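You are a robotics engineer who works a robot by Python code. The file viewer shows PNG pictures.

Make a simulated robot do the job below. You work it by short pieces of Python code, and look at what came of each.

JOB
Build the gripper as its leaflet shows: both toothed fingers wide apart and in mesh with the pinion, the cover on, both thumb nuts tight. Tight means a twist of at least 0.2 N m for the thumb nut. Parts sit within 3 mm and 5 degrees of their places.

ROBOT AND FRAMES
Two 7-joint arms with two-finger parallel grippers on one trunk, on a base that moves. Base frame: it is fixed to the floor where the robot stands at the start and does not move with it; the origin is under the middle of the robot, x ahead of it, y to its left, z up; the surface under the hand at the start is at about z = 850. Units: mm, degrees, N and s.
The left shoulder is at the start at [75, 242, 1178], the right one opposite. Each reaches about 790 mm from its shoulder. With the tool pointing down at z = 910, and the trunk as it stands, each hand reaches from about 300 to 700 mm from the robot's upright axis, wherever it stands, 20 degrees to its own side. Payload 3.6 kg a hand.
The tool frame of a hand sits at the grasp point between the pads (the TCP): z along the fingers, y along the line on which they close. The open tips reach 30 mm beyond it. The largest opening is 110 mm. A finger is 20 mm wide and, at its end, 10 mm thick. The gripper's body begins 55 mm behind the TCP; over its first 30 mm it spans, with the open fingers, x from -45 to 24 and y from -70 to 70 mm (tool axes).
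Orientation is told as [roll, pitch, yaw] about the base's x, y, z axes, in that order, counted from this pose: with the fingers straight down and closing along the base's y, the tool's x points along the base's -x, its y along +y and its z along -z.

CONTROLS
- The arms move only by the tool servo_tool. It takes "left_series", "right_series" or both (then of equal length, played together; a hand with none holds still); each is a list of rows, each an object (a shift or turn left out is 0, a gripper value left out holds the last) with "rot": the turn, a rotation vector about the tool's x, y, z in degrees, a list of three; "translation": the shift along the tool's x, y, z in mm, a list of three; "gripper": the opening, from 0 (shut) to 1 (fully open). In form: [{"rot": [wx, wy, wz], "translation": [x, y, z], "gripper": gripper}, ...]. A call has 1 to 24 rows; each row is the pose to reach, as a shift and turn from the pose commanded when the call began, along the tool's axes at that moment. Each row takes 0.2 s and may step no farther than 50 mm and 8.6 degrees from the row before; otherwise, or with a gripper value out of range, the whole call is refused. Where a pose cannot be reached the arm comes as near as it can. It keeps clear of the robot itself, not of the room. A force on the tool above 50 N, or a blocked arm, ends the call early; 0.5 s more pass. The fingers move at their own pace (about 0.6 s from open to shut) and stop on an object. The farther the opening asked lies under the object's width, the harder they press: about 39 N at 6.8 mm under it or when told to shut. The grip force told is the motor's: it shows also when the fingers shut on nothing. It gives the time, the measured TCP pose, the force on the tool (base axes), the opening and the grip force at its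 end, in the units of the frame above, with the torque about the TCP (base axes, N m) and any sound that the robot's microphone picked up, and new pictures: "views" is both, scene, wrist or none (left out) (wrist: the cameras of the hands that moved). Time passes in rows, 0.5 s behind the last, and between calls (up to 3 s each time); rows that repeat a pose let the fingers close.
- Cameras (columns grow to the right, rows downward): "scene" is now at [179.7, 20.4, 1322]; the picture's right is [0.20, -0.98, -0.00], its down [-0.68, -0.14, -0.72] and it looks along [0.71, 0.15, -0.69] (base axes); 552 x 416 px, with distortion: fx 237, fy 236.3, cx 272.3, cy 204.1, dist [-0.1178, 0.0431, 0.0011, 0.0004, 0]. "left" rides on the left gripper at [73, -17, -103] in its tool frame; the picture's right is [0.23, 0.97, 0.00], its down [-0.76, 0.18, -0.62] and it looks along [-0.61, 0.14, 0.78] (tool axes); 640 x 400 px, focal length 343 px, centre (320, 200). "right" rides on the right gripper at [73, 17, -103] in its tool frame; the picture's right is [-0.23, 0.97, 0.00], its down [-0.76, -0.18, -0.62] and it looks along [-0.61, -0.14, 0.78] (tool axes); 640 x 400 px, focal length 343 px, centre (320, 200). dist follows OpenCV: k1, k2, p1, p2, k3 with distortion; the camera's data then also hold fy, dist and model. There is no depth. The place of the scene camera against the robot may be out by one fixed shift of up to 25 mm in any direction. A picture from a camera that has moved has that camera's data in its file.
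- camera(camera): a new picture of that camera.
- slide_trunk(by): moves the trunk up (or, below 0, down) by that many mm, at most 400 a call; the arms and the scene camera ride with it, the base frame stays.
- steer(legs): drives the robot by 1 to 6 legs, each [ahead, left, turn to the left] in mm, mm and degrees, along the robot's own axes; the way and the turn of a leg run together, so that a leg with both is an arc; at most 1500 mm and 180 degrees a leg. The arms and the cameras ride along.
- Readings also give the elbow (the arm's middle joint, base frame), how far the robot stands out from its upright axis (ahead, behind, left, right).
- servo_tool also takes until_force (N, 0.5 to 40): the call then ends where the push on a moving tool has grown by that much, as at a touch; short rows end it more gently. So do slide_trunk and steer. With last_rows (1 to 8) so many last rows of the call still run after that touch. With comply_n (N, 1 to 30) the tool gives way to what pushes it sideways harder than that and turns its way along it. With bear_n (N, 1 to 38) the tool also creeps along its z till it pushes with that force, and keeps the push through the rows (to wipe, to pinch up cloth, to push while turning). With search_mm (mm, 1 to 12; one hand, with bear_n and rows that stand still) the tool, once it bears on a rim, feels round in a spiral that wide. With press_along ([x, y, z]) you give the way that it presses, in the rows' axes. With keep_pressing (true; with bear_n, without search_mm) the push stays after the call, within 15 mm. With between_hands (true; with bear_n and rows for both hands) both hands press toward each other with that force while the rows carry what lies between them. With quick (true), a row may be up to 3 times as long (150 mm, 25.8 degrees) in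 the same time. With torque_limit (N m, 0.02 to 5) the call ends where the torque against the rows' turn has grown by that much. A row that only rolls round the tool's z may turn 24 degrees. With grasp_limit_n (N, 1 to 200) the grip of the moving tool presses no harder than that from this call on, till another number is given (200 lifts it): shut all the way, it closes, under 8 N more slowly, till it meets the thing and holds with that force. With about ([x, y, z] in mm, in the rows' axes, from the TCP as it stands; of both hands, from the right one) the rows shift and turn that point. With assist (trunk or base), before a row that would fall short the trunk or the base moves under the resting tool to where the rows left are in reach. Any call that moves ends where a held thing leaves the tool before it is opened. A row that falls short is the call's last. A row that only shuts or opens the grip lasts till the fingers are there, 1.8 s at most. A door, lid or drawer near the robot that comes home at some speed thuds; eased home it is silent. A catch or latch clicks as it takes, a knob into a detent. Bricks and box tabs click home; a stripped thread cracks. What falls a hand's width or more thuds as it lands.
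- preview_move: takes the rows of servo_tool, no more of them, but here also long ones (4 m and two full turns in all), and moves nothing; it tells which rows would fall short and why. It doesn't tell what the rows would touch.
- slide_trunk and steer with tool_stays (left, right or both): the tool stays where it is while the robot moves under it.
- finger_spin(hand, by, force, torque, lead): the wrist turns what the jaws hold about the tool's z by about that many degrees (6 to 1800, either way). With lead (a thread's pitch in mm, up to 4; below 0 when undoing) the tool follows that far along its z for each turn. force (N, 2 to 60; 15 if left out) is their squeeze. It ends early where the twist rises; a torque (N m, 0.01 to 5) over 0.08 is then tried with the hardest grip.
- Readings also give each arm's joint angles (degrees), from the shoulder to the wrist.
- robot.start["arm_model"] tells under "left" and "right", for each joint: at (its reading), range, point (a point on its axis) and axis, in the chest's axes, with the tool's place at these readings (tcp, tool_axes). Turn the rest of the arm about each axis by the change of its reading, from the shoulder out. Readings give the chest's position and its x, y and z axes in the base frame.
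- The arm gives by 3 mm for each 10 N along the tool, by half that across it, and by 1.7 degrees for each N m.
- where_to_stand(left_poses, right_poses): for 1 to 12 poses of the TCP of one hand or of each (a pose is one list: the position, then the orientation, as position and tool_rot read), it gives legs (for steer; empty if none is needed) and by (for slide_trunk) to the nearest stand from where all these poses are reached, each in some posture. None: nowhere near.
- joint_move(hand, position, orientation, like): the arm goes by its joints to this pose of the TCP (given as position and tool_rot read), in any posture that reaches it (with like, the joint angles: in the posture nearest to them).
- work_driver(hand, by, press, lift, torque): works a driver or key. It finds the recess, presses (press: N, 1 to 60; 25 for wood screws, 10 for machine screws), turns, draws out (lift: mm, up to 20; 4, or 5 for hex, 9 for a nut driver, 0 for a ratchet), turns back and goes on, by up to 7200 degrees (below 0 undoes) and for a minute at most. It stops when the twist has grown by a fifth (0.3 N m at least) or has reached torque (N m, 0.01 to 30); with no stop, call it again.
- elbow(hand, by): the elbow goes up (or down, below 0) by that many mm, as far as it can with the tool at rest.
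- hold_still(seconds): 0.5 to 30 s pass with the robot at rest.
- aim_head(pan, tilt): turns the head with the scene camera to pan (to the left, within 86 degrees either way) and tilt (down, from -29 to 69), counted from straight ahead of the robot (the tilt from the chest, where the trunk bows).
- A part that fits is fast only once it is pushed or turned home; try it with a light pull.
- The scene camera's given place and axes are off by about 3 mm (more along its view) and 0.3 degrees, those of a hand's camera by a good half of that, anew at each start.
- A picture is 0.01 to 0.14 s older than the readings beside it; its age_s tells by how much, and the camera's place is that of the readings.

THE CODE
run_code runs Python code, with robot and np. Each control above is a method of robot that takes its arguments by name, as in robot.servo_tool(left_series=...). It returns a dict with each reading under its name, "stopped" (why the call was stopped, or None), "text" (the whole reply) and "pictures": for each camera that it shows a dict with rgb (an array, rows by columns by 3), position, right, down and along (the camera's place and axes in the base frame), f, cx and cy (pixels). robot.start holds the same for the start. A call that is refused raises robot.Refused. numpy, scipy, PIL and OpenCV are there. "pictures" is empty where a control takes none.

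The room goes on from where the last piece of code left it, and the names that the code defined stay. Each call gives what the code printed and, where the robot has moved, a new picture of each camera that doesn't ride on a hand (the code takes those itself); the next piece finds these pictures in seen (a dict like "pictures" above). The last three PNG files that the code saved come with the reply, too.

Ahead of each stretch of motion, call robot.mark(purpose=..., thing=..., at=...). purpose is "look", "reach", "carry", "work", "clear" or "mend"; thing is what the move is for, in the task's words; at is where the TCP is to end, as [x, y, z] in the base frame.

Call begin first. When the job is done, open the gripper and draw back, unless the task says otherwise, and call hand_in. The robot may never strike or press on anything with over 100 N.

Request:
begin()

```text
The code runs in /workdir/runs/start0.
time: 0.0
left_position: [467.4, 175.5, 1204.7]
left_tool_rot: [0.0, 0.0, 0.1]
left_wrist_force: [0.5, -0.3, -0.5]
left_torque: [0.0, -0.01, -0.01]
left_grip_width: 110.2
left_grip_force: 0.1
left_joint angles: [134.3, 35.7, -99.4, 93.6, 162.7, -124.1, 101.5]
left_elbow: [297.4, 400.4, 1332.3]
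right_position: [428.4, -194.4, 1143.3]
right_tool_rot: [0.0, 0.1, -0.1]
right_wrist_force: [-0.1, 0.7, -0.2]
right_torque: [-0.02, -0.01, -0.03]
right_grip_width: 109.9
right_grip_force: 0.1
right_joint angles: [123.7, 45.7, -91.4, 111.2, -110.1, 122.6, -155.4]
right_elbow: [294.2, -446.0, 1279.4]
trunk travel left (down, up): [-295.0, 469.0]
robot x, y, heading: [-0.3, -0.8, -0.4]
stands out: [523.0, 270.0, 470.0, 507.0]
chest position: [55.9, 0.1, 1181.5]
chest axes: [[0.9882, 0.0, -0.1529], [0.0, 1.0, 0.0], [0.1529, 0.0, 0.9882]]
head pan, tilt: [11.7, 43.7]
at 0 s; pictures: scene
```

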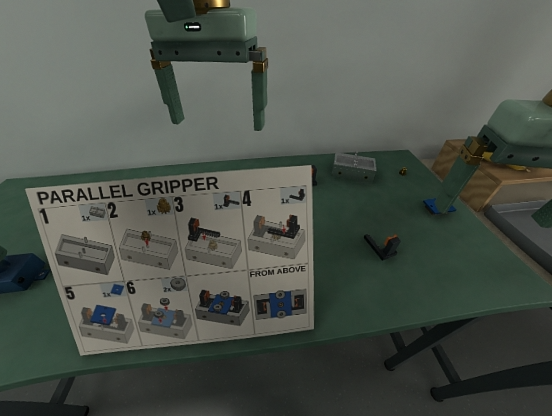

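```python
from PIL import Image
import cv2
print(robot.start.keys())
def save(p,name,scale=2,crop=None):
    im=Image.fromarray(p['rgb'] if isinstance(p,dict) else p)
    if crop: im=im.crop(crop)
    im=im.resize((int(im.width*scale),int(im.height*scale)),Image.LANCZOS)
    im.save(name)
P={}
for c in ['scene','left','right']:
    r=robot.camera(camera=c)
    P[c]=r['pictures'][c]
    print({k:v for k,v in P[c].items() if k!='rgb'})
save(P['scene'],'s.png',4,(10,150,330,370))
save(P['left'],'l.png',2)
save(P['right'],'r.png',2)
print(robot.start['arm_model'])
```

```text
dict_keys(['stopped', 'text', 'time', 'left_position', 'left_tool_rot', 'left_wrist_force', 'left_torque', 'left_grip_width', 'left_grip_force', 'left_joint angles', 'left_elbow', 'right_position', 'right_tool_rot', 'right_wrist_force', 'right_torque', 'right_grip_width', 'right_grip_force', 'right_joint angles', 'right_elbow', 'trunk travel left (down, up)', 'robot x, y, heading', 'stands out', 'chest position', 'chest axes', 'head pan, tilt', 'pictures', 'arm_model'])
{'position': array([ 179.7,   20.4, 1322. ]), 'right': array([ 2.032e-01, -9.791e-01, -1.000e-04]), 'down': array([-0.6771, -0.1404, -0.7224]), 'along': array([ 0.7073,  0.1469, -0.6915]), 'f': 237.0, 'cx': 272.3, 'cy': 204.1, 'fy': 236.3, 'dist': array([-0.1178,  0.0431,  0.0011,  0.0004,  0.    ]), 'model': 'radial', 'age_s': 0.033}
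{'position': array([ 396.3,  158.2, 1307.8]), 'right': array([-0.2277,  0.9737,  0.0013]), 'down': array([0.7622, 0.1775, 0.6224]), 'along': array([ 0.6059,  0.1427, -0.7827]), 'f': 342.9, 'cx': 320.0, 'cy': 200.0, 'age_s': 0.037}
{'position': array([ 355.2, -176.9, 1244.9]), 'right': array([2.271e-01, 9.738e-01, 8.000e-04]), 'down': array([ 0.7617, -0.1782,  0.623 ]), 'along': array([ 0.6069, -0.1408, -0.7823]), 'f': 342.9, 'cx': 320.0, 'cy': 200.0, 'age_s': 0.05}
{'left': {'at': [134.29, 35.66, -99.42, 93.64, 162.71, -124.1, 101.51], 'range': [[-66.0, 170.0], [-23.0, 147.0], [-147.0, 147.0], [2.0, 144.0], [-164.0, 164.0], [-164.0, 164.0], [-172.0, 172.0]], 'point': [[19.3, 173.7, 0.2], [19.3, 241.7, 0.2], [73.7, 296.3, 53.3], [216.0, 400.3, 185.6], [278.8, 338.6, 225.5], [374.4, 174.7, 274.1], [382.8, 174.7, 219.8]], 'axis': [[0.0, -1.0, 0.0], [-0.6987, 0.0, 0.7154], [-0.5812, -0.583, -0.5677], [0.6211, 0.133, -0.7724], [-0.4878, 0.837, -0.2481], [-0.9153, 0.1721, 0.3641], [-0.1533, 0.0003, 0.9882]], 'slides': [False, False, False, False, False, False, False], 'tcp': [403.5, 174.6, 86.4], 'tool_axes': [[-0.9882, -0.001, -0.1533], [-0.001, 1.0, -0.0004], [0.1533, -0.0003, -0.9882]]}, 'right': {'at': [123.69, 45.67, -91.45, 111.16, -110.1, 122.6, -155.43], 'range': [[-66.0, 170.0], [-23.0, 147.0], [-147.0, 147.0], [2.0, 144.0], [-164.0, 164.0], [-164.0, 164.0], [-172.0, 172.0]], 'point': [[19.3, -173.7, 0.2], [19.3, -241.7, 0.2], [73.7, -308.6, 36.5], [218.4, -444.5, 132.2], [273.6, -372.8, 166.1], [343.7, -194.6, 207.3], [352.1, -194.6, 153.0]], 'axis': [[0.0, -1.0, 0.0], [0.5551, 0.0, -0.8318], [0.5812, -0.7153, 0.3879], [-0.5399, 0.0177, 0.8415], [0.358, 0.9097, 0.2106], [-0.2798, 0.7872, -0.5496], [0.1526, -0.0004, -0.9883]], 'slides': [False, False, False, False, False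, False, False], 'tcp': [372.7, -194.7, 19.6], 'tool_axes': [[-0.9883, -0.0004, -0.1526], [-0.0004, 1.0, -0.0005], [0.1526, -0.0004, -0.9883]]}}
at 0 s; pictures: s.png, l.png, r.png
```

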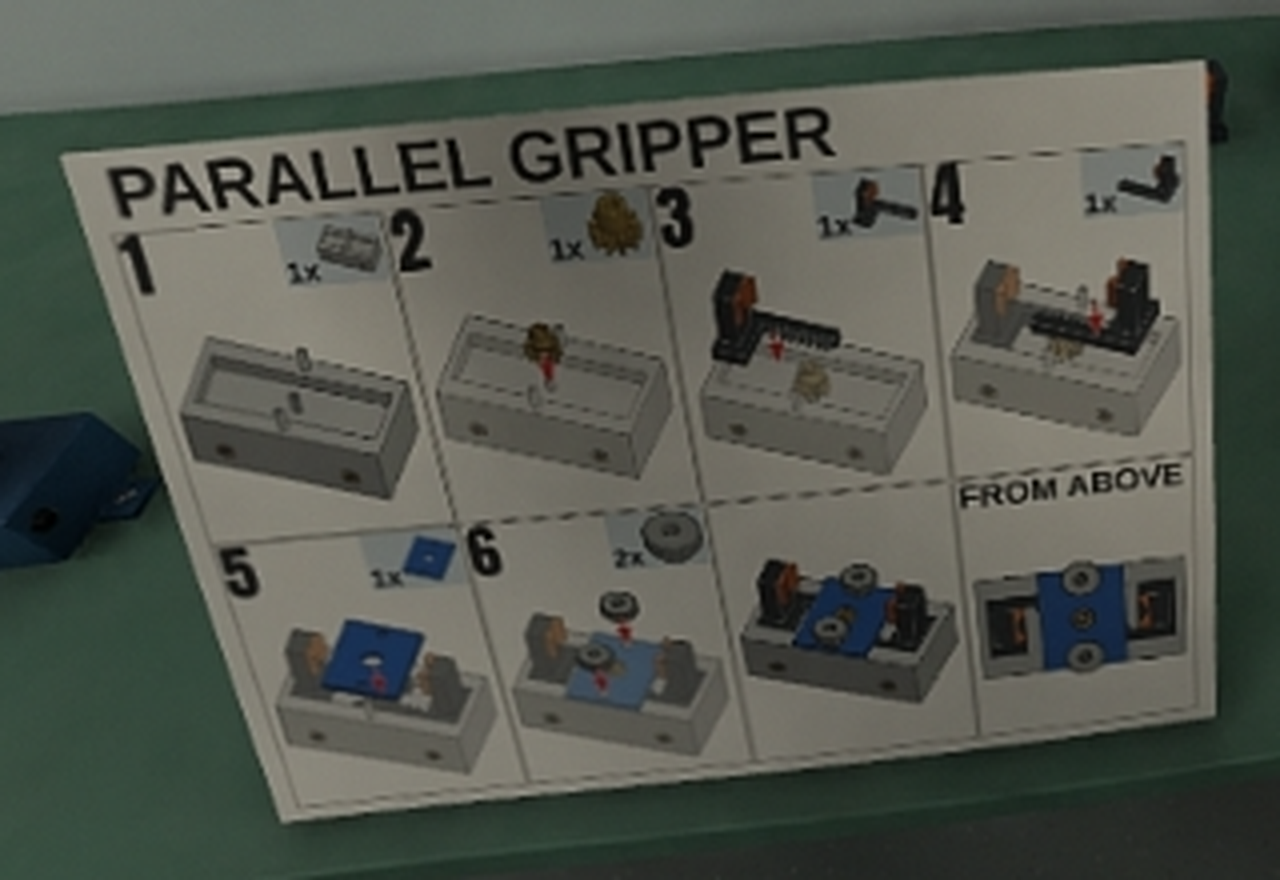

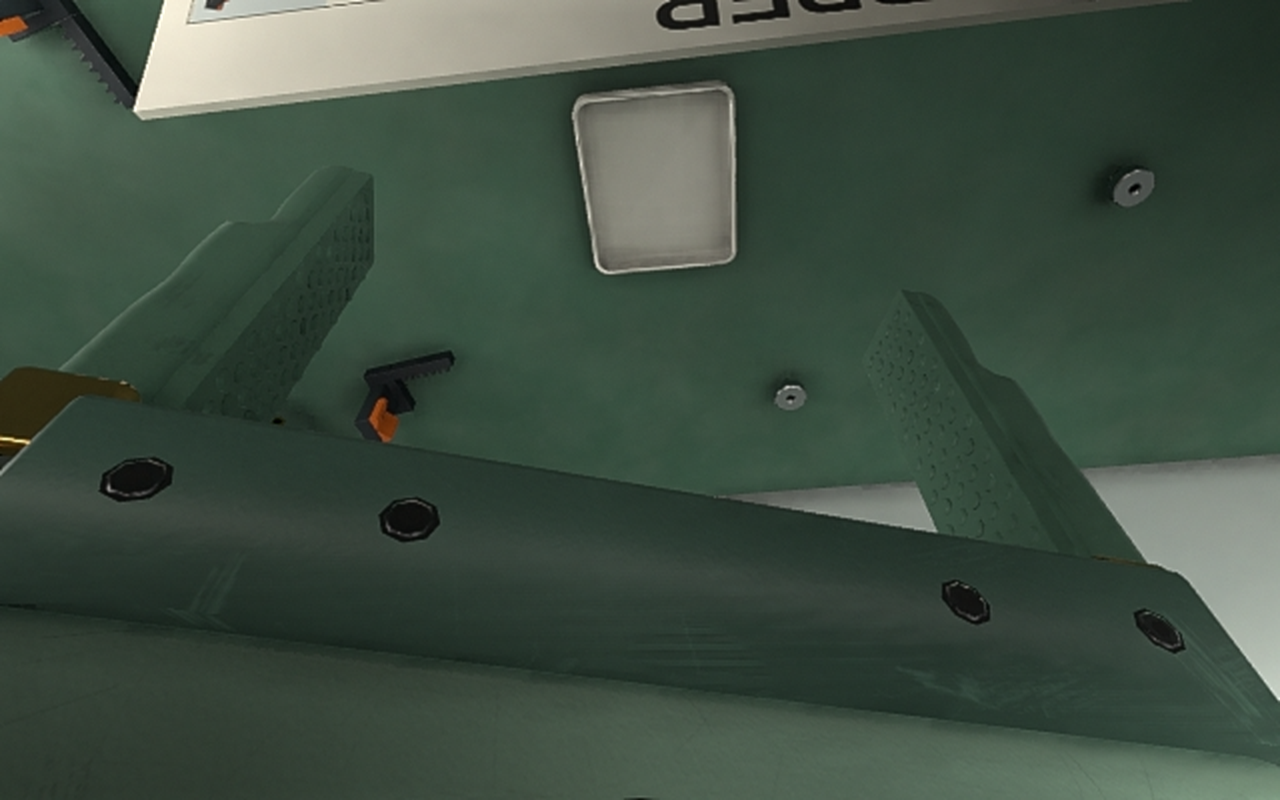

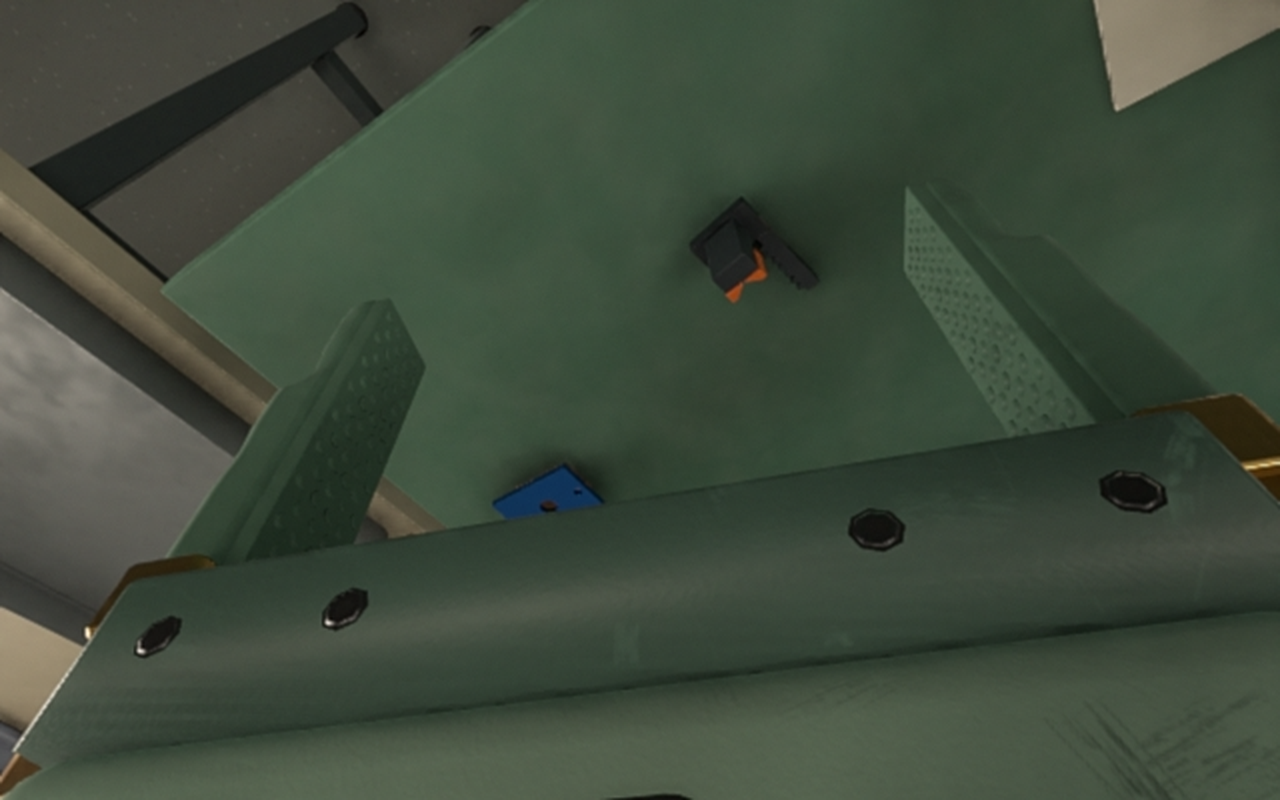

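```python
from scipy.spatial.transform import Rotation as Rot
np.set_printoptions(precision=2,suppress=True)
def KD(p):
    K=np.array([[p['f'],0,p['cx']],[0,p.get('fy',p['f']),p['cy']],[0,0,1.]])
    D=np.array(p.get('dist',np.zeros(5)),float)
    return K,D
def CR(p): return np.array([p['right'],p['down'],p['along']],float).T
def ray(p,uv):
    K,D=KD(p)
    n=cv2.undistortPointsIter(np.array([[uv]],float),K,D,None,None,(cv2.TERM_CRITERIA_COUNT|cv2.TERM_CRITERIA_EPS,100,1e-9))[0,0]
    d=CR(p)@np.array([n[0],n[1],1.]); return d/np.linalg.norm(d)
def onz(p,uv,z):
    d=ray(p,uv);o=np.array(p['position'],float); return o+d*(z-o[2])/d[2]
def proj(p,X):
    K,D=KD(p); X=np.atleast_2d(np.array(X,float))
    Xc=(X-np.array(p['position']))@CR(p)
    return cv2.projectPoints(Xc,np.zeros(3),np.zeros(3),K,D)[0][:,0,:]
def tri(obs):
    A=np.zeros((3,3));b=np.zeros(3)
    for p,uv in obs:
        d=ray(p,uv);M=np.eye(3)-np.outer(d,d);A+=M;b+=M@np.array(p['position'])
    X=np.linalg.solve(A,b)
    return X,[ (proj(p,X)[0]-np.array(uv)).round(1) for p,uv in obs]
S=P['scene'];L=P['left'];R=P['right']
for n,uv,z in [('housing',(355,162),880),('pinion',(403,171),856),('cover',(438,206),853),('fingerA',(388,254),855),('fingerB',(314,182),855),('tableFR',(407,150),850),('tableNR',(551,303),850),('tableN',(300,342),850),('leafBL',(80,355),850),('leafBR',(314,329),850)]:
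    print(n,onz(S,uv,z))
for n,uv,z in [('nut1',(566,93),860),('nut2',(395,198),860),('tray',(328,90),855),('fingerB',(195,195),855),('pin',(139,211),860)]:
    print(n,onz(L,uv,z))
for n,uv,z in [('fA',(365,115),855),('cover',(274,253),853),('tablecorner',(81,145),850)]:
    print(n,onz(R,uv,z))
print('leaf TR',tri([(S,(311,165.5)),(L,(68,55)),(R,(558,55))]))
save(S,'s.png',5,(300,135,480,275))
save(S,'s2.png',8,(170,180,320,340))
save(S,'s3.png',8,(35,190,195,355))
```

```text
housing [ 891.49 -117.93  880.  ]
pinion [ 912.54 -291.48  856.  ]
cover [ 752.52 -366.37  853.  ]
fingerA [ 544.16 -186.84  855.  ]
fingerB [783.95  10.68 855.  ]
tableFR [1080.13 -343.17  850.  ]
tableNR [ 486.87 -515.99  850.  ]
tableN [314.23  -3.37 850.  ]
leafBL [203.31 382.13 850.  ]
leafBR [342.41 -26.45 850.  ]
nut1 [490.22 518.77 860.  ]
nut2 [710.57 360.23 860.  ]
tray [560.43 208.2  855.  ]
fingerB [783.68  35.41 855.  ]
pin [836.55 -56.24 860.  ]
fA [ 541.65 -163.93  855.  ]
cover [ 751.7  -347.67  853.  ]
tablecorner [ 501.23 -530.72  850.  ]
leaf TR (array([ 490.65,   -5.7 , 1056.91]), [array([13.7, 29.6]), array([-18.3, -23.8]), array([91.8, 70.7])])
at 0 s; pictures: s.png, s2.png, s3.png
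```

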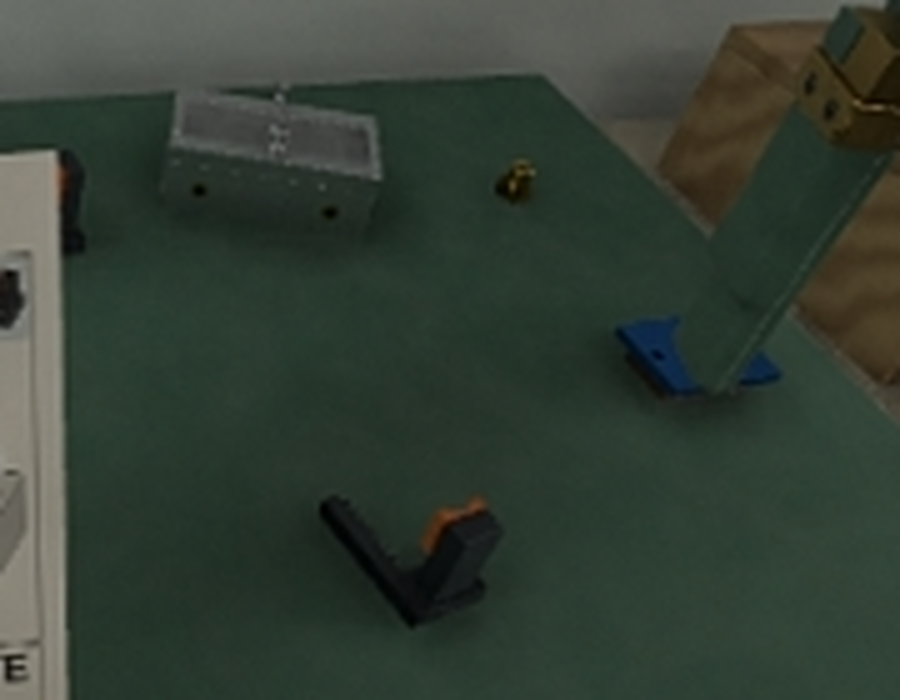

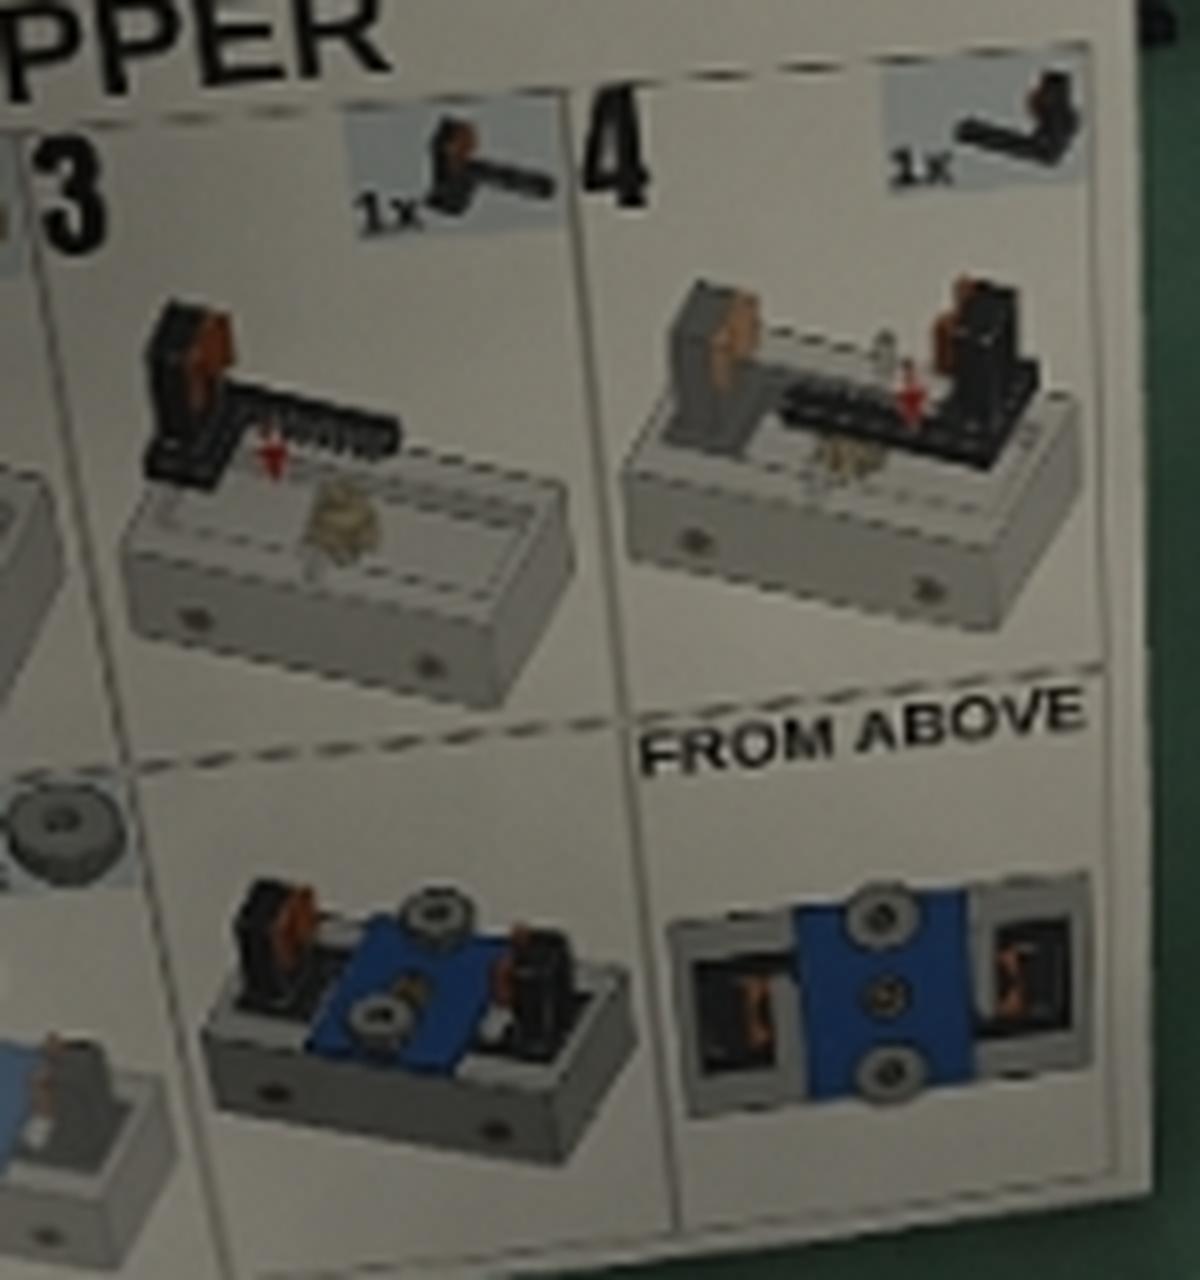

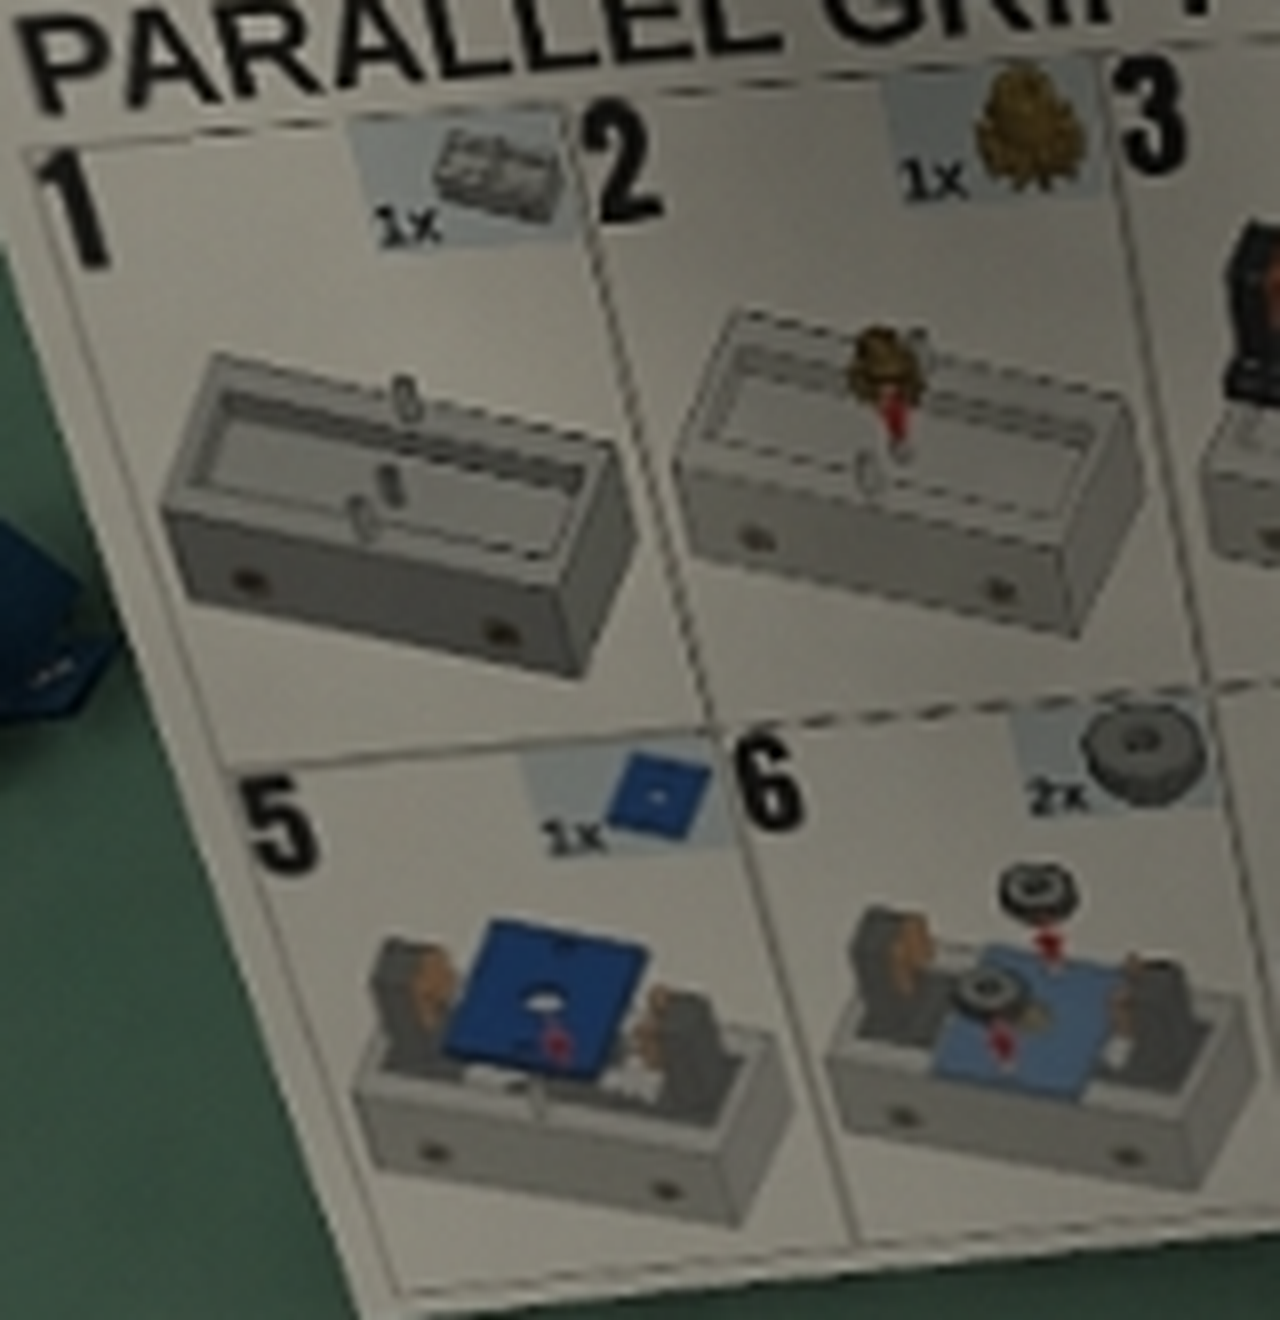

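```python
for n,uv,z in [('foot1',(437,394),20),('foot2',(390,365),20),('foot1b',(551,367),40),('legL',(55,412),20),('box',(490,175),400),('bin',(485,208),300)]:
    print(n,onz(S,uv,z))
for n,uv,z in [('foot1',(175,10),20),('foot2',(240,17),20)]:
    print(n,onz(R,uv,z))
S2=dict(S);S2['position']=S['position']+np.array([0,21,0])
print(tri([(S2,(437,394)),(R,(175,10))]),tri([(S2,(390,365)),(R,(240,17))]))
print(tri([(S2,(311,165.5)),(L,(68,55))]))
print('rack tip A',tri([(S2,(366,235.5)),(R,(405,141))]),tri([(L,(66,54)),(R,(405,141))]))
for yaw in [0,20,-20]:
  print(yaw,robot.where_to_stand(right_poses=[[912,-270,885,0,0,yaw],[891,-96,930,0,0,yaw],[891,-96,1000,0,0,yaw],[752,-348,885,0,0,yaw]])['text'])
print(robot.where_to_stand(right_poses=[[912,-270,885,0,0,0],[891,-96,930,0,0,0]],left_poses=[[784,35,900,0,0,0],[891,-96,930,0,0,0]])['text'])
print(robot.where_to_stand(right_poses=[[912,-270,885,0,0,0],[891,-96,930,0,0,0]],left_poses=[[784,35,900,0,0,0],[891,-96,930,0,0,0],[710,360,885,0,0,0],[490,519,885,0,0,0]])['text'])
fr=[robot.camera(camera='scene')['pictures']['scene']['rgb'].astype(float) for i in range(6)]
print(np.std(fr,axis=0).mean())
```

```text
foot1 [ 447.28 -682.44   20.  ]
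foot2 [ 524.86 -487.79   20.  ]
foot1b [  671.92 -1215.98    40.  ]
legL [ 55.29 949.55  20.  ]
box [ 1729.77 -1228.29   400.  ]
bin [ 1475.81 -1143.8    300.  ]
foot1 [ 451.65 -669.8    20.  ]
foot2 [ 517.14 -476.69   20.  ]
(array([ 456.24, -688.04,  -27.56]), [array([0.2, 0.3]), array([0.4, 0.2])]) (array([ 522.85, -474.68,   10.84]), [array([1. , 1.2]), array([1.8, 1.2])])
(array([ 475.54,   44.36, 1123.4 ]), [array([ 0.1, -0.1]), array([ 0.6, -0.2])])
rack tip A (array([ 592.32, -117.88,  852.31]), [array([0.3, 0.8]), array([1. , 1.3])]) (array([ 586.91, -120.29,  860.27]), [array([ 0.3, -1. ]), array([-0. ,  1.1])])
0 legs: [[225.0, -150.0, 0.0], [0.0, 0.0, 60.0]]
by: 0.0
20 legs: [[225.0, -150.0, 0.0], [0.0, 0.0, 60.0]]
by: 0.0
-20 legs: [[225.0, -150.0, 0.0], [0.0, 0.0, 60.0]]
by: 0.0
legs: None
by: None
legs: None
by: None
0.6628659055844851
at 0 s; pictures: scene
```

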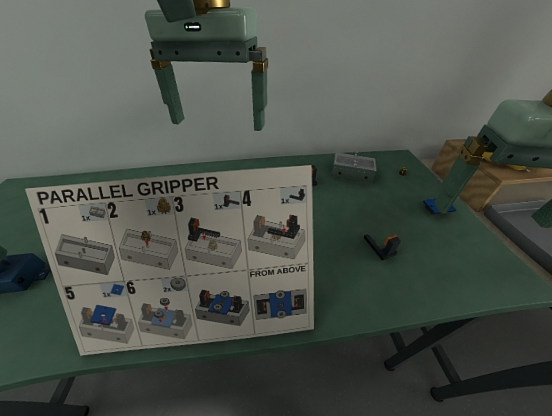

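```python
for dx in [200,250,300,350,400,460]:
    print(dx,robot.preview_move(right_series=[{'translation':[-dx,0,230]}])['text'])
for x in [700,750,800,850,890]:
    print(x,robot.where_to_stand(right_poses=[[x,-96,930,0,0,0]],left_poses=[[x,-96,930,0,0,0]])['text'])
    print(x,robot.where_to_stand(right_poses=[[x,-240,930,0,0,0]],left_poses=[[x,240,930,0,0,0]])['text'])
```

```text
200 every row is in reach
250 right hand would fall short: row 1 (row 1: joint 7 at its end (1 is at the shoulder); short by 78.0 mm and 0.0 degrees; the last pose is in reach with the trunk moved by -150.0 mm; with assist the robot looks for a place from which the rows are in reach)
300 right hand would fall short: row 1 (row 1: joint 7 at its end (1 is at the shoulder); short by 142.0 mm and 0.0 degrees; the last pose is in reach with the trunk moved by -150.0 mm; with assist the robot looks for a place from which the rows are in reach)
350 right hand would fall short: row 1 (row 1: joint 7 at its end (1 is at the shoulder); short by 203.0 mm and 0.0 degrees; no clear posture reaches the last pose from here; it does with the base 100.0 mm ahead and 0.0 to the left and the trunk moved by -150.0; with assist the robot looks for a place from which the rows are in reach)
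400 right hand would fall short: row 1 (row 1: joint 7 at its end (1 is at the shoulder); short by 260.0 mm and 0.0 degrees; no clear posture reaches the last pose from here; it does with the base 200.0 mm ahead and 0.0 to the left; with assist the robot looks for a place from which the rows are in reach)
460 right hand would fall short: row 1 (row 1: joint 7 at its end (1 is at the shoulder); short by 326.0 mm and 0.0 degrees; no clear posture reaches the last pose from here; it does with the base 200.0 mm ahead and 0.0 to the left and the trunk moved by -150.0; with assist the robot looks for a place from which the rows are in reach)
700 legs: [[225.0, -150.0, 0.0]]
by: 0.0
700 legs: [[150.0, 0.0, 0.0]]
by: 0.0
750 legs: [[300.0, -225.0, 0.0], [0.0, 0.0, 15.0]]
by: 0.0
750 legs: [[225.0, -150.0, 0.0]]
by: 0.0
800 legs: [[300.0, -225.0, 0.0], [0.0, 0.0, 15.0]]
by: 0.0
800 legs: [[300.0, -225.0, 0.0]]
by: 0.0
850 legs: [[300.0, -225.0, 0.0], [0.0, 0.0, 15.0]]
by: 0.0
850 legs: [[300.0, -225.0, 0.0]]
by: 0.0
890 legs: None
by: None
890 legs: [[300.0, -225.0, 0.0]]
by: 0.0
at 0 s; pictures: scene
```

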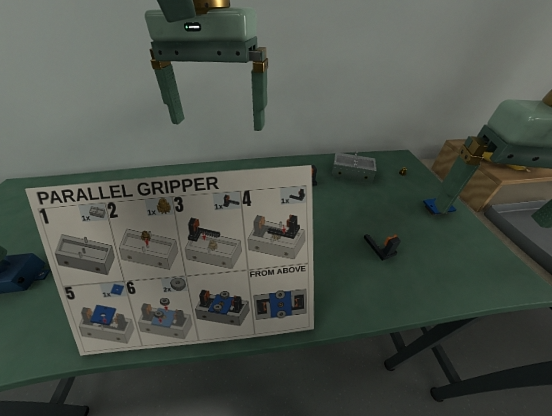

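```python
from scipy.optimize import least_squares
AM=robot.start['arm_model']
R0=np.diag([-1.,1,-1])
def Rtool(rpy): return Rot.from_euler('xyz',rpy,degrees=True).as_matrix()@R0
def rpy_of(M): return Rot.from_matrix(M@R0.T).as_euler('xyz',degrees=True)
def fk(h,q):
    m=AM[h];Rr=np.eye(3);t=np.zeros(3);pts=[]
    for i in range(7):
        a=np.array(m['axis'][i]);a=a/np.linalg.norm(a);p=np.array(m['point'][i])
        pts.append(Rr@p+t)
        Ri=Rot.from_rotvec(a*np.radians(q[i]-m['at'][i])).as_matrix()
        t=Rr@(p-Ri@p)+t;Rr=Rr@Ri
    return Rr@np.array(m['tcp'])+t,Rr@np.array(m['tool_axes']).T,np.array(pts)
st=robot.start
C0=np.array(st['chest position']);A0=np.array(st['chest axes']).T
for h in ['left','right']:
    p,M,pts=fk(h,st[h+'_joint angles']);print(C0+A0@p,rpy_of(A0@M),C0+A0@pts[3])
def chest(x,y,hd,dz=0):
    Z=Rot.from_euler('z',hd,degrees=True).as_matrix()
    return np.array([x,y,dz])+Z@C0,Z@A0
def ik(h,pos,rpy,ch,q0,w=0.02):
    C,A=ch;Mt=A.T@Rtool(rpy);pt=A.T@(np.array(pos)-C)
    lo,hi=np.array(AM[h]['range']).T
    def f(q):
        p,M,_=fk(h,q)
        return np.r_[p-pt,np.degrees(Rot.from_matrix(M@Mt.T).as_rotvec())*3,w*(q-q0)]
    s=least_squares(f,np.clip(q0,lo+.1,hi-.1),bounds=(lo,hi))
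    p,M,pts=fk(h,s.x)
    return s.x,np.linalg.norm(s.fun[:6]),(C+pts@A.T)
for uv in [(335.5,153.5),(375.5,158.5),(376.5,171),(333.5,164.5)]: print(onz(S2,uv,888))
print('bottom',onz(S2,(373,182.5),850),onz(S2,(332,175),850))
print('edge',[onz(S2,uv,850) for uv in [(551,303),(450,318),(300,342),(100,374)]])
print('leaf',onz(S2,(26,189),1123.4),onz(S2,(80,355),852),onz(S2,(314,329),852))
ch=chest(300,-225,18)
for h,lst in [('right',[([912,-270,885],-25),([880,-96,920],-25),([880,-96,980],-25),([752,-348,885],-25),([542,-164,900],-50),([542,-164,900],-140)]),('left',[([784,35,900],0),([880,-96,920],-25),([710,360,880],30),([490,519,880],60)])]:
    for pos,yaw in lst:
        q,e,pts=ik(h,pos,[0,0,yaw],ch,np.array(st[h+'_joint angles']))
        print(h,pos,yaw,q.round(0),round(e,1),pts[3].round(0))
g=lambda a,gm=0.55:(255*(a/255.)**gm).astype(np.uint8)
save(g(L['rgb']),'a.png',10,(165,160,245,230))
save(g(L['rgb']),'b.png',10,(0,0,90,70))
save(g(R['rgb']),'c.png',10,(335,90,425,160))
```

```text
[ 468.04  174.95 1205.47] [-0.07 -0.06  0.11] [ 297.61  400.59 1331.87]
[ 427.08 -194.6  1144.13] [ 0.   -0.03  0.02] [ 291.81 -444.52 1278.76]
[917.96 -29.47 888.  ]
[ 917.79 -166.61  888.  ]
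[ 841.55 -160.91  888.  ]
[847.22 -23.39 888.  ]
bottom [ 829.49 -159.07  850.  ] [841.16 -24.92 850.  ]
edge [array([ 486.87, -494.99,  850.  ]), array([ 410.49, -275.29,  850.  ]), array([314.23,  17.63, 850.  ]), array([187.03, 346.49, 850.  ])]
leaf [ 342.75  433.92 1123.4 ] [203.21 401.6  852.  ] [341.72  -5.25 852.  ]
right [912, -270, 885] -25 [  89.   36.  -94.   78. -124.   95. -123.] 0.0 [ 748. -501. 1132.]
right [880, -96, 920] -25 [  93.    8.  -93.   58. -124.  100. -118.] 0.0 [ 747. -351. 1145.]
right [880, -96, 980] -25 [  99.    9.  -93.   60. -122.  106. -120.] 0.0 [ 750. -354. 1180.]
right [752, -348, 885] -25 [  87.   61.  -97.  124. -133.   94. -100.] 0.0 [ 690. -624. 1139.]
right [542, -164, 900] -50 [  69.   13.  -88.  132. -164.  133.  -45.] 0.0 [ 716. -386. 1027.]
right [542, -164, 900] -140 [  69.   13.  -88.  132. -164.  133.   45.] 0.0 [ 716. -386. 1027.]
left [784, 35, 900] 0 [  95.   21. -102.   81.  116.  -92.   69.] 0.0 [ 557.  202. 1156.]
left [880, -96, 920] -25 [  95.  -20. -109.   22.  135.  -96.   27.] 0.1 [ 606.  -10. 1151.]
left [710, 360, 880] 30 [  96.   50. -107.   63.  122.  -85.   49.] 0.0 [ 439.  306. 1158.]
left [490, 519, 880] 60 [ 103.   79. -118.   65.  125.  -81.   48.] 0.0 [ 285.  341. 1171.]
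at 0 s; pictures: a.png, b.png, c.png
```

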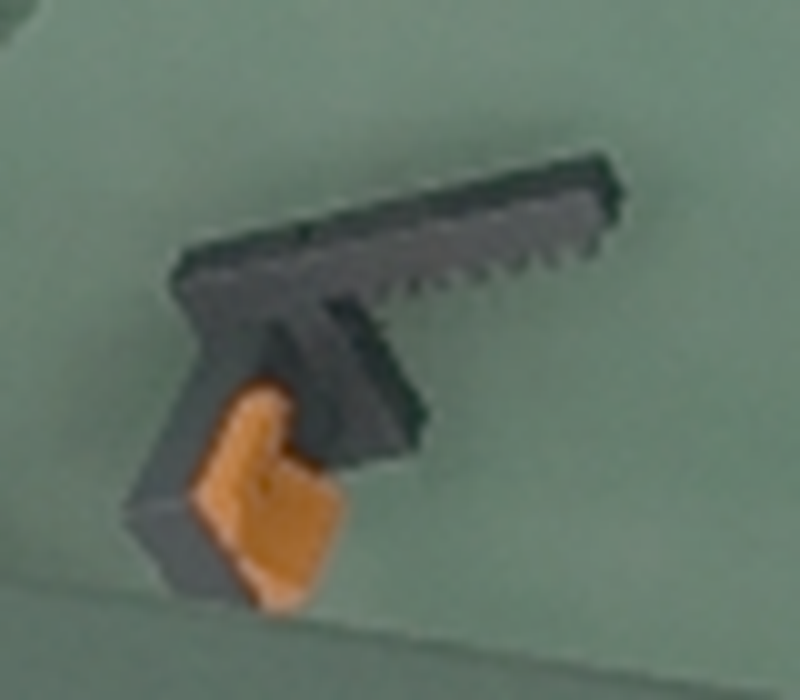

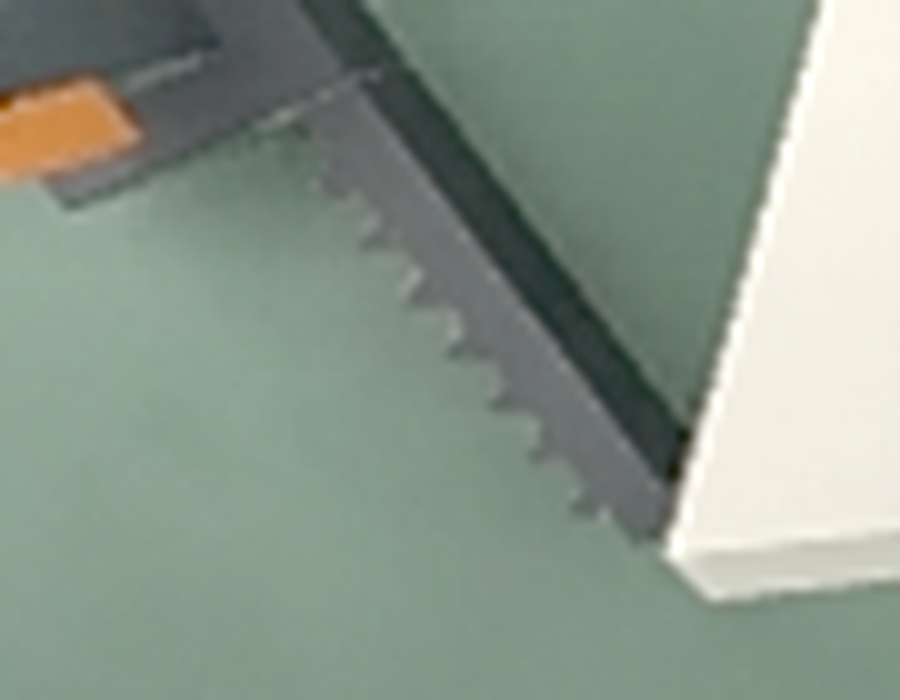

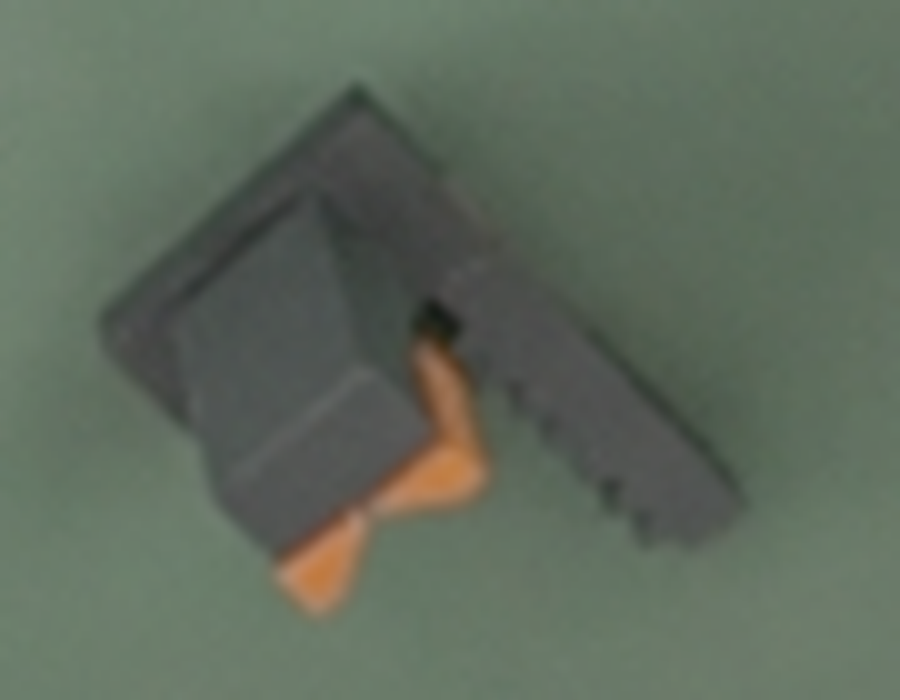

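```python
Savg=dict(S2);Savg['rgb']=np.mean(fr,axis=0).astype(np.float32)
def warp(p,O,U,V,w,h,res):
    # picture of the plane O+U*a+V*b ; a right, b down
    a,b=np.meshgrid(np.arange(int(w/res))*res,np.arange(int(h/res))*res)
    X=np.array(O)+a[...,None]*np.array(U)+b[...,None]*np.array(V)
    Xc=(X.reshape(-1,3)-np.array(p['position']))@CR(p)
    K,D=KD(p);x=Xc[:,0]/Xc[:,2];y=Xc[:,1]/Xc[:,2];r2=x*x+y*y
    k=1+D[0]*r2+D[1]*r2*r2
    xd=x*k+2*D[2]*x*y+D[3]*(r2+2*x*x);yd=y*k+D[2]*(r2+2*y*y)+2*D[3]*x*y
    mx=(K[0,0]*xd+K[0,2]).reshape(a.shape).astype(np.float32);my=(K[1,1]*yd+K[1,2]).reshape(a.shape).astype(np.float32)
    return cv2.remap(p['rgb'],mx,my,cv2.INTER_CUBIC)
TR=np.array([475.54,44.36,1123.4]);TL=np.array([342.75,433.92,1123.4]);BR=np.array([341.72,-5.25,852]);BL=np.array([203.21,401.6,852])
U=(TR-TL)/np.linalg.norm(TR-TL);V=(BR-TR);V-=U*(V@U);V/=np.linalg.norm(V)
im=warp(Savg,TR-U*125+V*195,U,V,125,90,0.1)
save(g(np.clip(im*1.6,0,255),0.8),'a.png',1)
im2=warp(Savg,TR-U*430-V*5,U,V,440,320,0.3)
save(g(np.clip(im2*1.6,0,255),0.8),'b.png',1)
def zp(c,s,uv): return (c[0]+uv[0]/s-0.5,c[1]+uv[1]/s-0.5)
print('A',[onz(R,zp((335,90),10,uv),858) for uv in [(357,110),(105,340),(745,515),(690,548)]])
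print('A teeth',[onz(L,zp((0,0),10,uv),858) for uv in [(350,85),(670,500),(62,205),(318,180),(365,235),(408,290),(452,345),(495,398),(535,450),(578,505)]])
print('B',[onz(L,zp((165,160),10,uv),858) for uv in [(172,285),(590,185),(610,220),(410,450)]])
print('A post top',tri([(R,zp((335,90),10,(365,372))),(S2,zp((300,135),5,(458,535)))]))
```

```text
A [array([ 523.6 , -155.42,  858.  ]), array([ 545.67, -189.52,  858.  ]), array([ 587.87, -114.85,  858.  ]), array([ 591.06, -122.03,  858.  ])]
A teeth [array([ 542.77, -146.65,  858.  ]), array([ 583.44, -120.59,  858.  ]), array([ 564.17, -183.2 ,  858.  ]), array([ 554.41, -153.04,  858.  ]), array([ 559.54, -149.27,  858.  ]), array([ 564.88, -145.89,  858.  ]), array([ 570.29, -142.33,  858.  ]), array([ 575.59, -138.77,  858.  ]), array([ 580.93, -135.48,  858.  ]), array([ 586.67, -131.84,  858.  ])]
B [array([771.26,  15.03, 858.  ]), array([735.74,  80.2 , 858.  ]), array([741.94,  83.72, 858.  ]), array([797.91,  53.66, 858.  ])]
A post top (array([ 539.22, -158.57,  901.39]), [array([2.9, 3.3]), array([1., 2.])])
at 0 s; pictures: a.png, b.png
```

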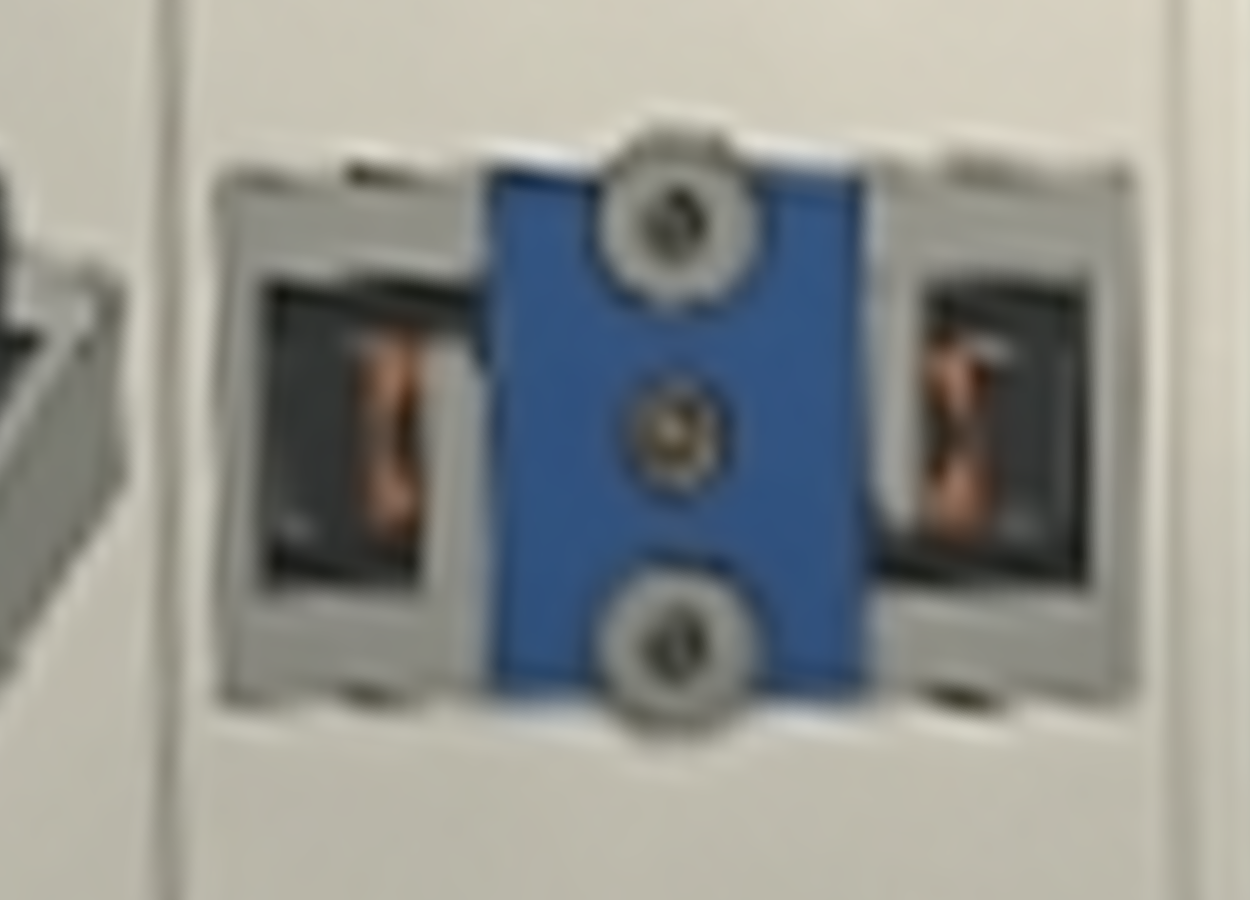

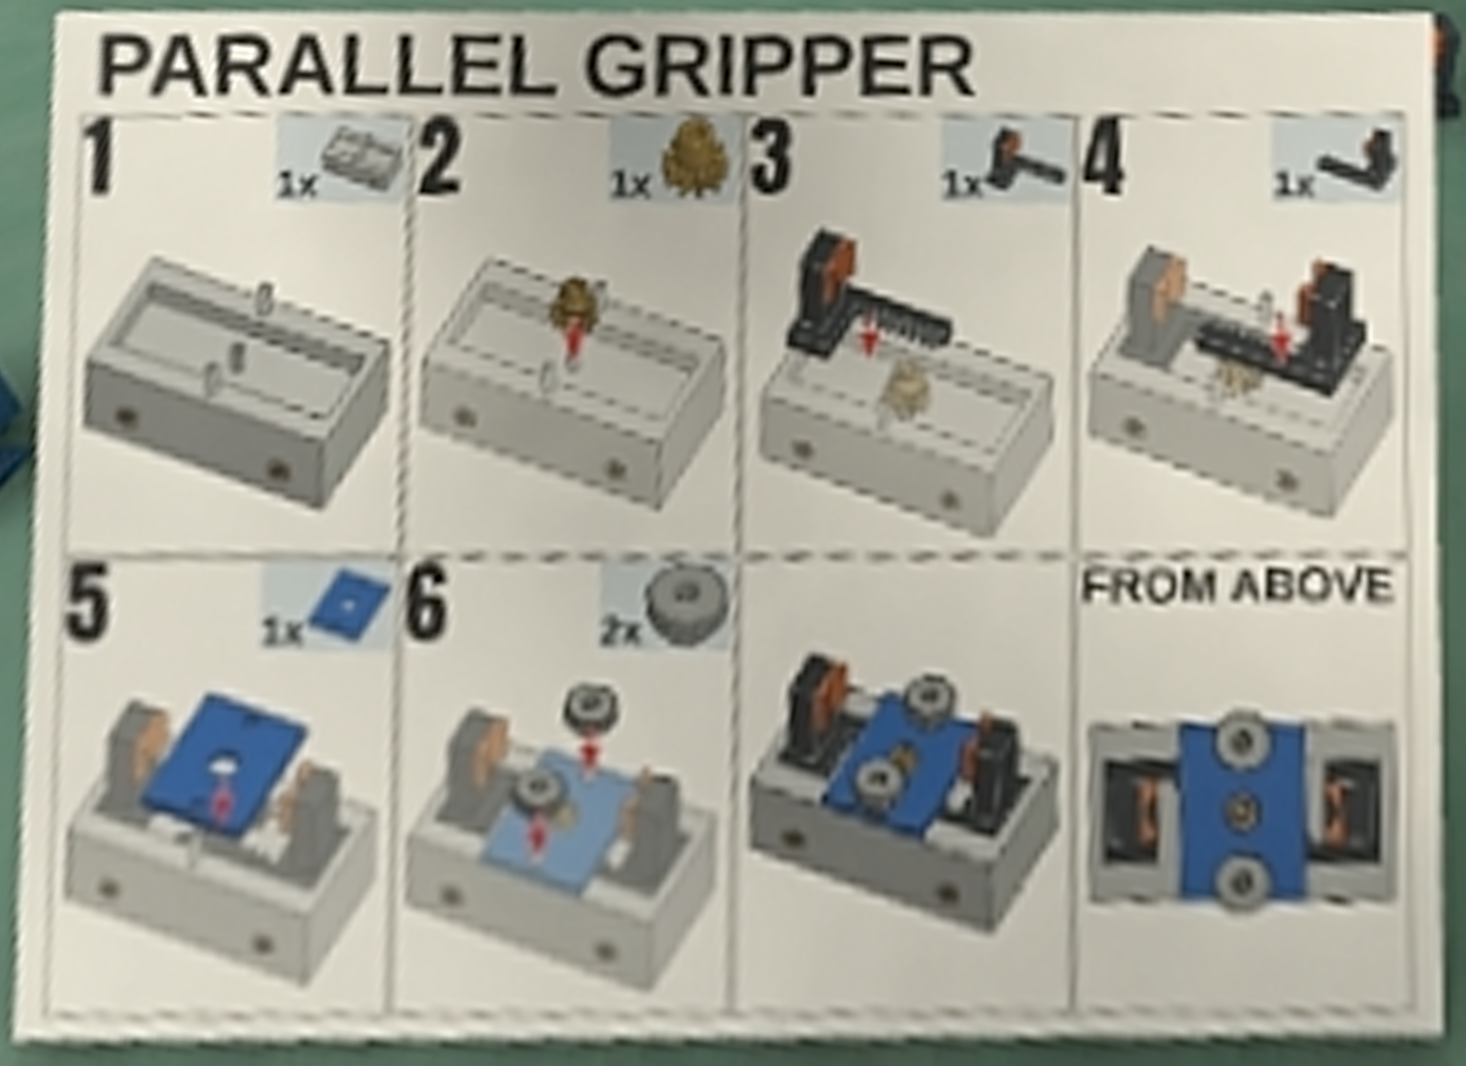

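```python
poses=[[912,-270,890,0,0,0],[880,-96,930,0,0,0],[880,-96,990,0,0,-90],[752,-348,885,0,0,-60],[545,-166,910,0,0,32],[780,32,910,0,0,-62]]
print(robot.where_to_stand(right_poses=poses)['text'])
print(robot.where_to_stand(left_poses=[[880,-96,940,0,0,0],[710,360,885,0,0,30],[490,519,885,0,0,60]])['text'])
for stand in [(300,-225,18),(295,-215,30),(280,-200,40)]:
  ch=chest(*stand);print(stand)
  for ps in poses:
    q,e,pts=ik('right',ps[:3],ps[3:],ch,np.array(st['right_joint angles']))
    print(ps,q.round(0),round(e,1),pts[3].round(0))
```

```text
legs: [[225.0, -225.0, 0.0], [0.0, 0.0, 60.0]]
by: 100.0
legs: [[225.0, -150.0, 0.0], [0.0, 0.0, -30.0]]
by: 0.0
(300, -225, 18)
[912, -270, 890, 0, 0, 0] [  92.   36.  -97.   78. -121.   93. -147.] 0.0 [ 749. -501. 1142.]
[880, -96, 930, 0, 0, 0] [  95.    8.  -96.   59. -120.  100. -142.] 0.0 [ 748. -351. 1156.]
[880, -96, 990, 0, 0, -90] [  96.    9.  -85.   60. -132.  114.  -59.] 0.0 [ 749. -354. 1167.]
[752, -348, 885, 0, 0, -60] [  82.   61.  -91.  124. -136.   98.  -67.] 0.0 [ 687. -625. 1127.]
[545, -166, 910, 0, 0, 32] [  85.   12.  -98.  133. -143.  111. -109.] 0.0 [ 745. -375. 1103.]
[780, 32, 910, 0, 0, -62] [  89.  -14.  -91.   45. -129.  102.  -72.] 0.0 [ 690. -242. 1130.]
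(295, -215, 30)
[912, -270, 890, 0, 0, 0] [  93.   58. -100.   92. -120.   90. -142.] 0.0 [ 768. -510. 1154.]
[880, -96, 930, 0, 0, 0] [  95.   32.  -95.   80. -123.   99. -132.] 0.0 [ 793. -369. 1158.]
[880, -96, 990, 0, 0, -90] [  93.   32.  -80.   81. -136.  118.  -51.] 0.0 [ 793. -371. 1155.]
[752, -348, 885, 0, 0, -60] [  93.   82. -108.  133. -133.   88.  -62.] 0.0 [ 693. -617. 1163.]
[545, -166, 910, 0, 0, 32] [  83.   25.  -98.  144. -148.  114. -100.] 0.0 [ 778. -337. 1094.]
[780, 32, 910, 0, 0, -62] [  86.   10.  -84.   72. -138.  108.  -61.] 0.0 [ 758. -256. 1111.]
(280, -200, 40)
[912, -270, 890, 0, 0, 0] [  97.   77. -106.   99. -118.   86. -142.] 0.0 [ 760. -500. 1168.]
[880, -96, 930, 0, 0, 0] [  96.   52.  -96.   92. -122.   98. -129.] 0.0 [ 804. -372. 1164.]
[880, -96, 990, 0, 0, -90] [  93.   52.  -82.   93. -132.  115.  -48.] 0.0 [ 803. -375. 1162.]
[752, -348, 885, 0, 0, -60] [ 114.  106. -127.  136. -137.   93.  -74.] 0.0 [ 646. -608. 1145.]
[545, -166, 910, 0, 0, 32] [  94.   33. -110.  144. -132.   98.  -90.] 32.2 [ 798. -273. 1148.]
[780, 32, 910, 0, 0, -62] [  83.   29.  -81.   87. -139.  110.  -56.] 0.0 [ 787. -257. 1106.]
at 0 s; pictures: scene
```

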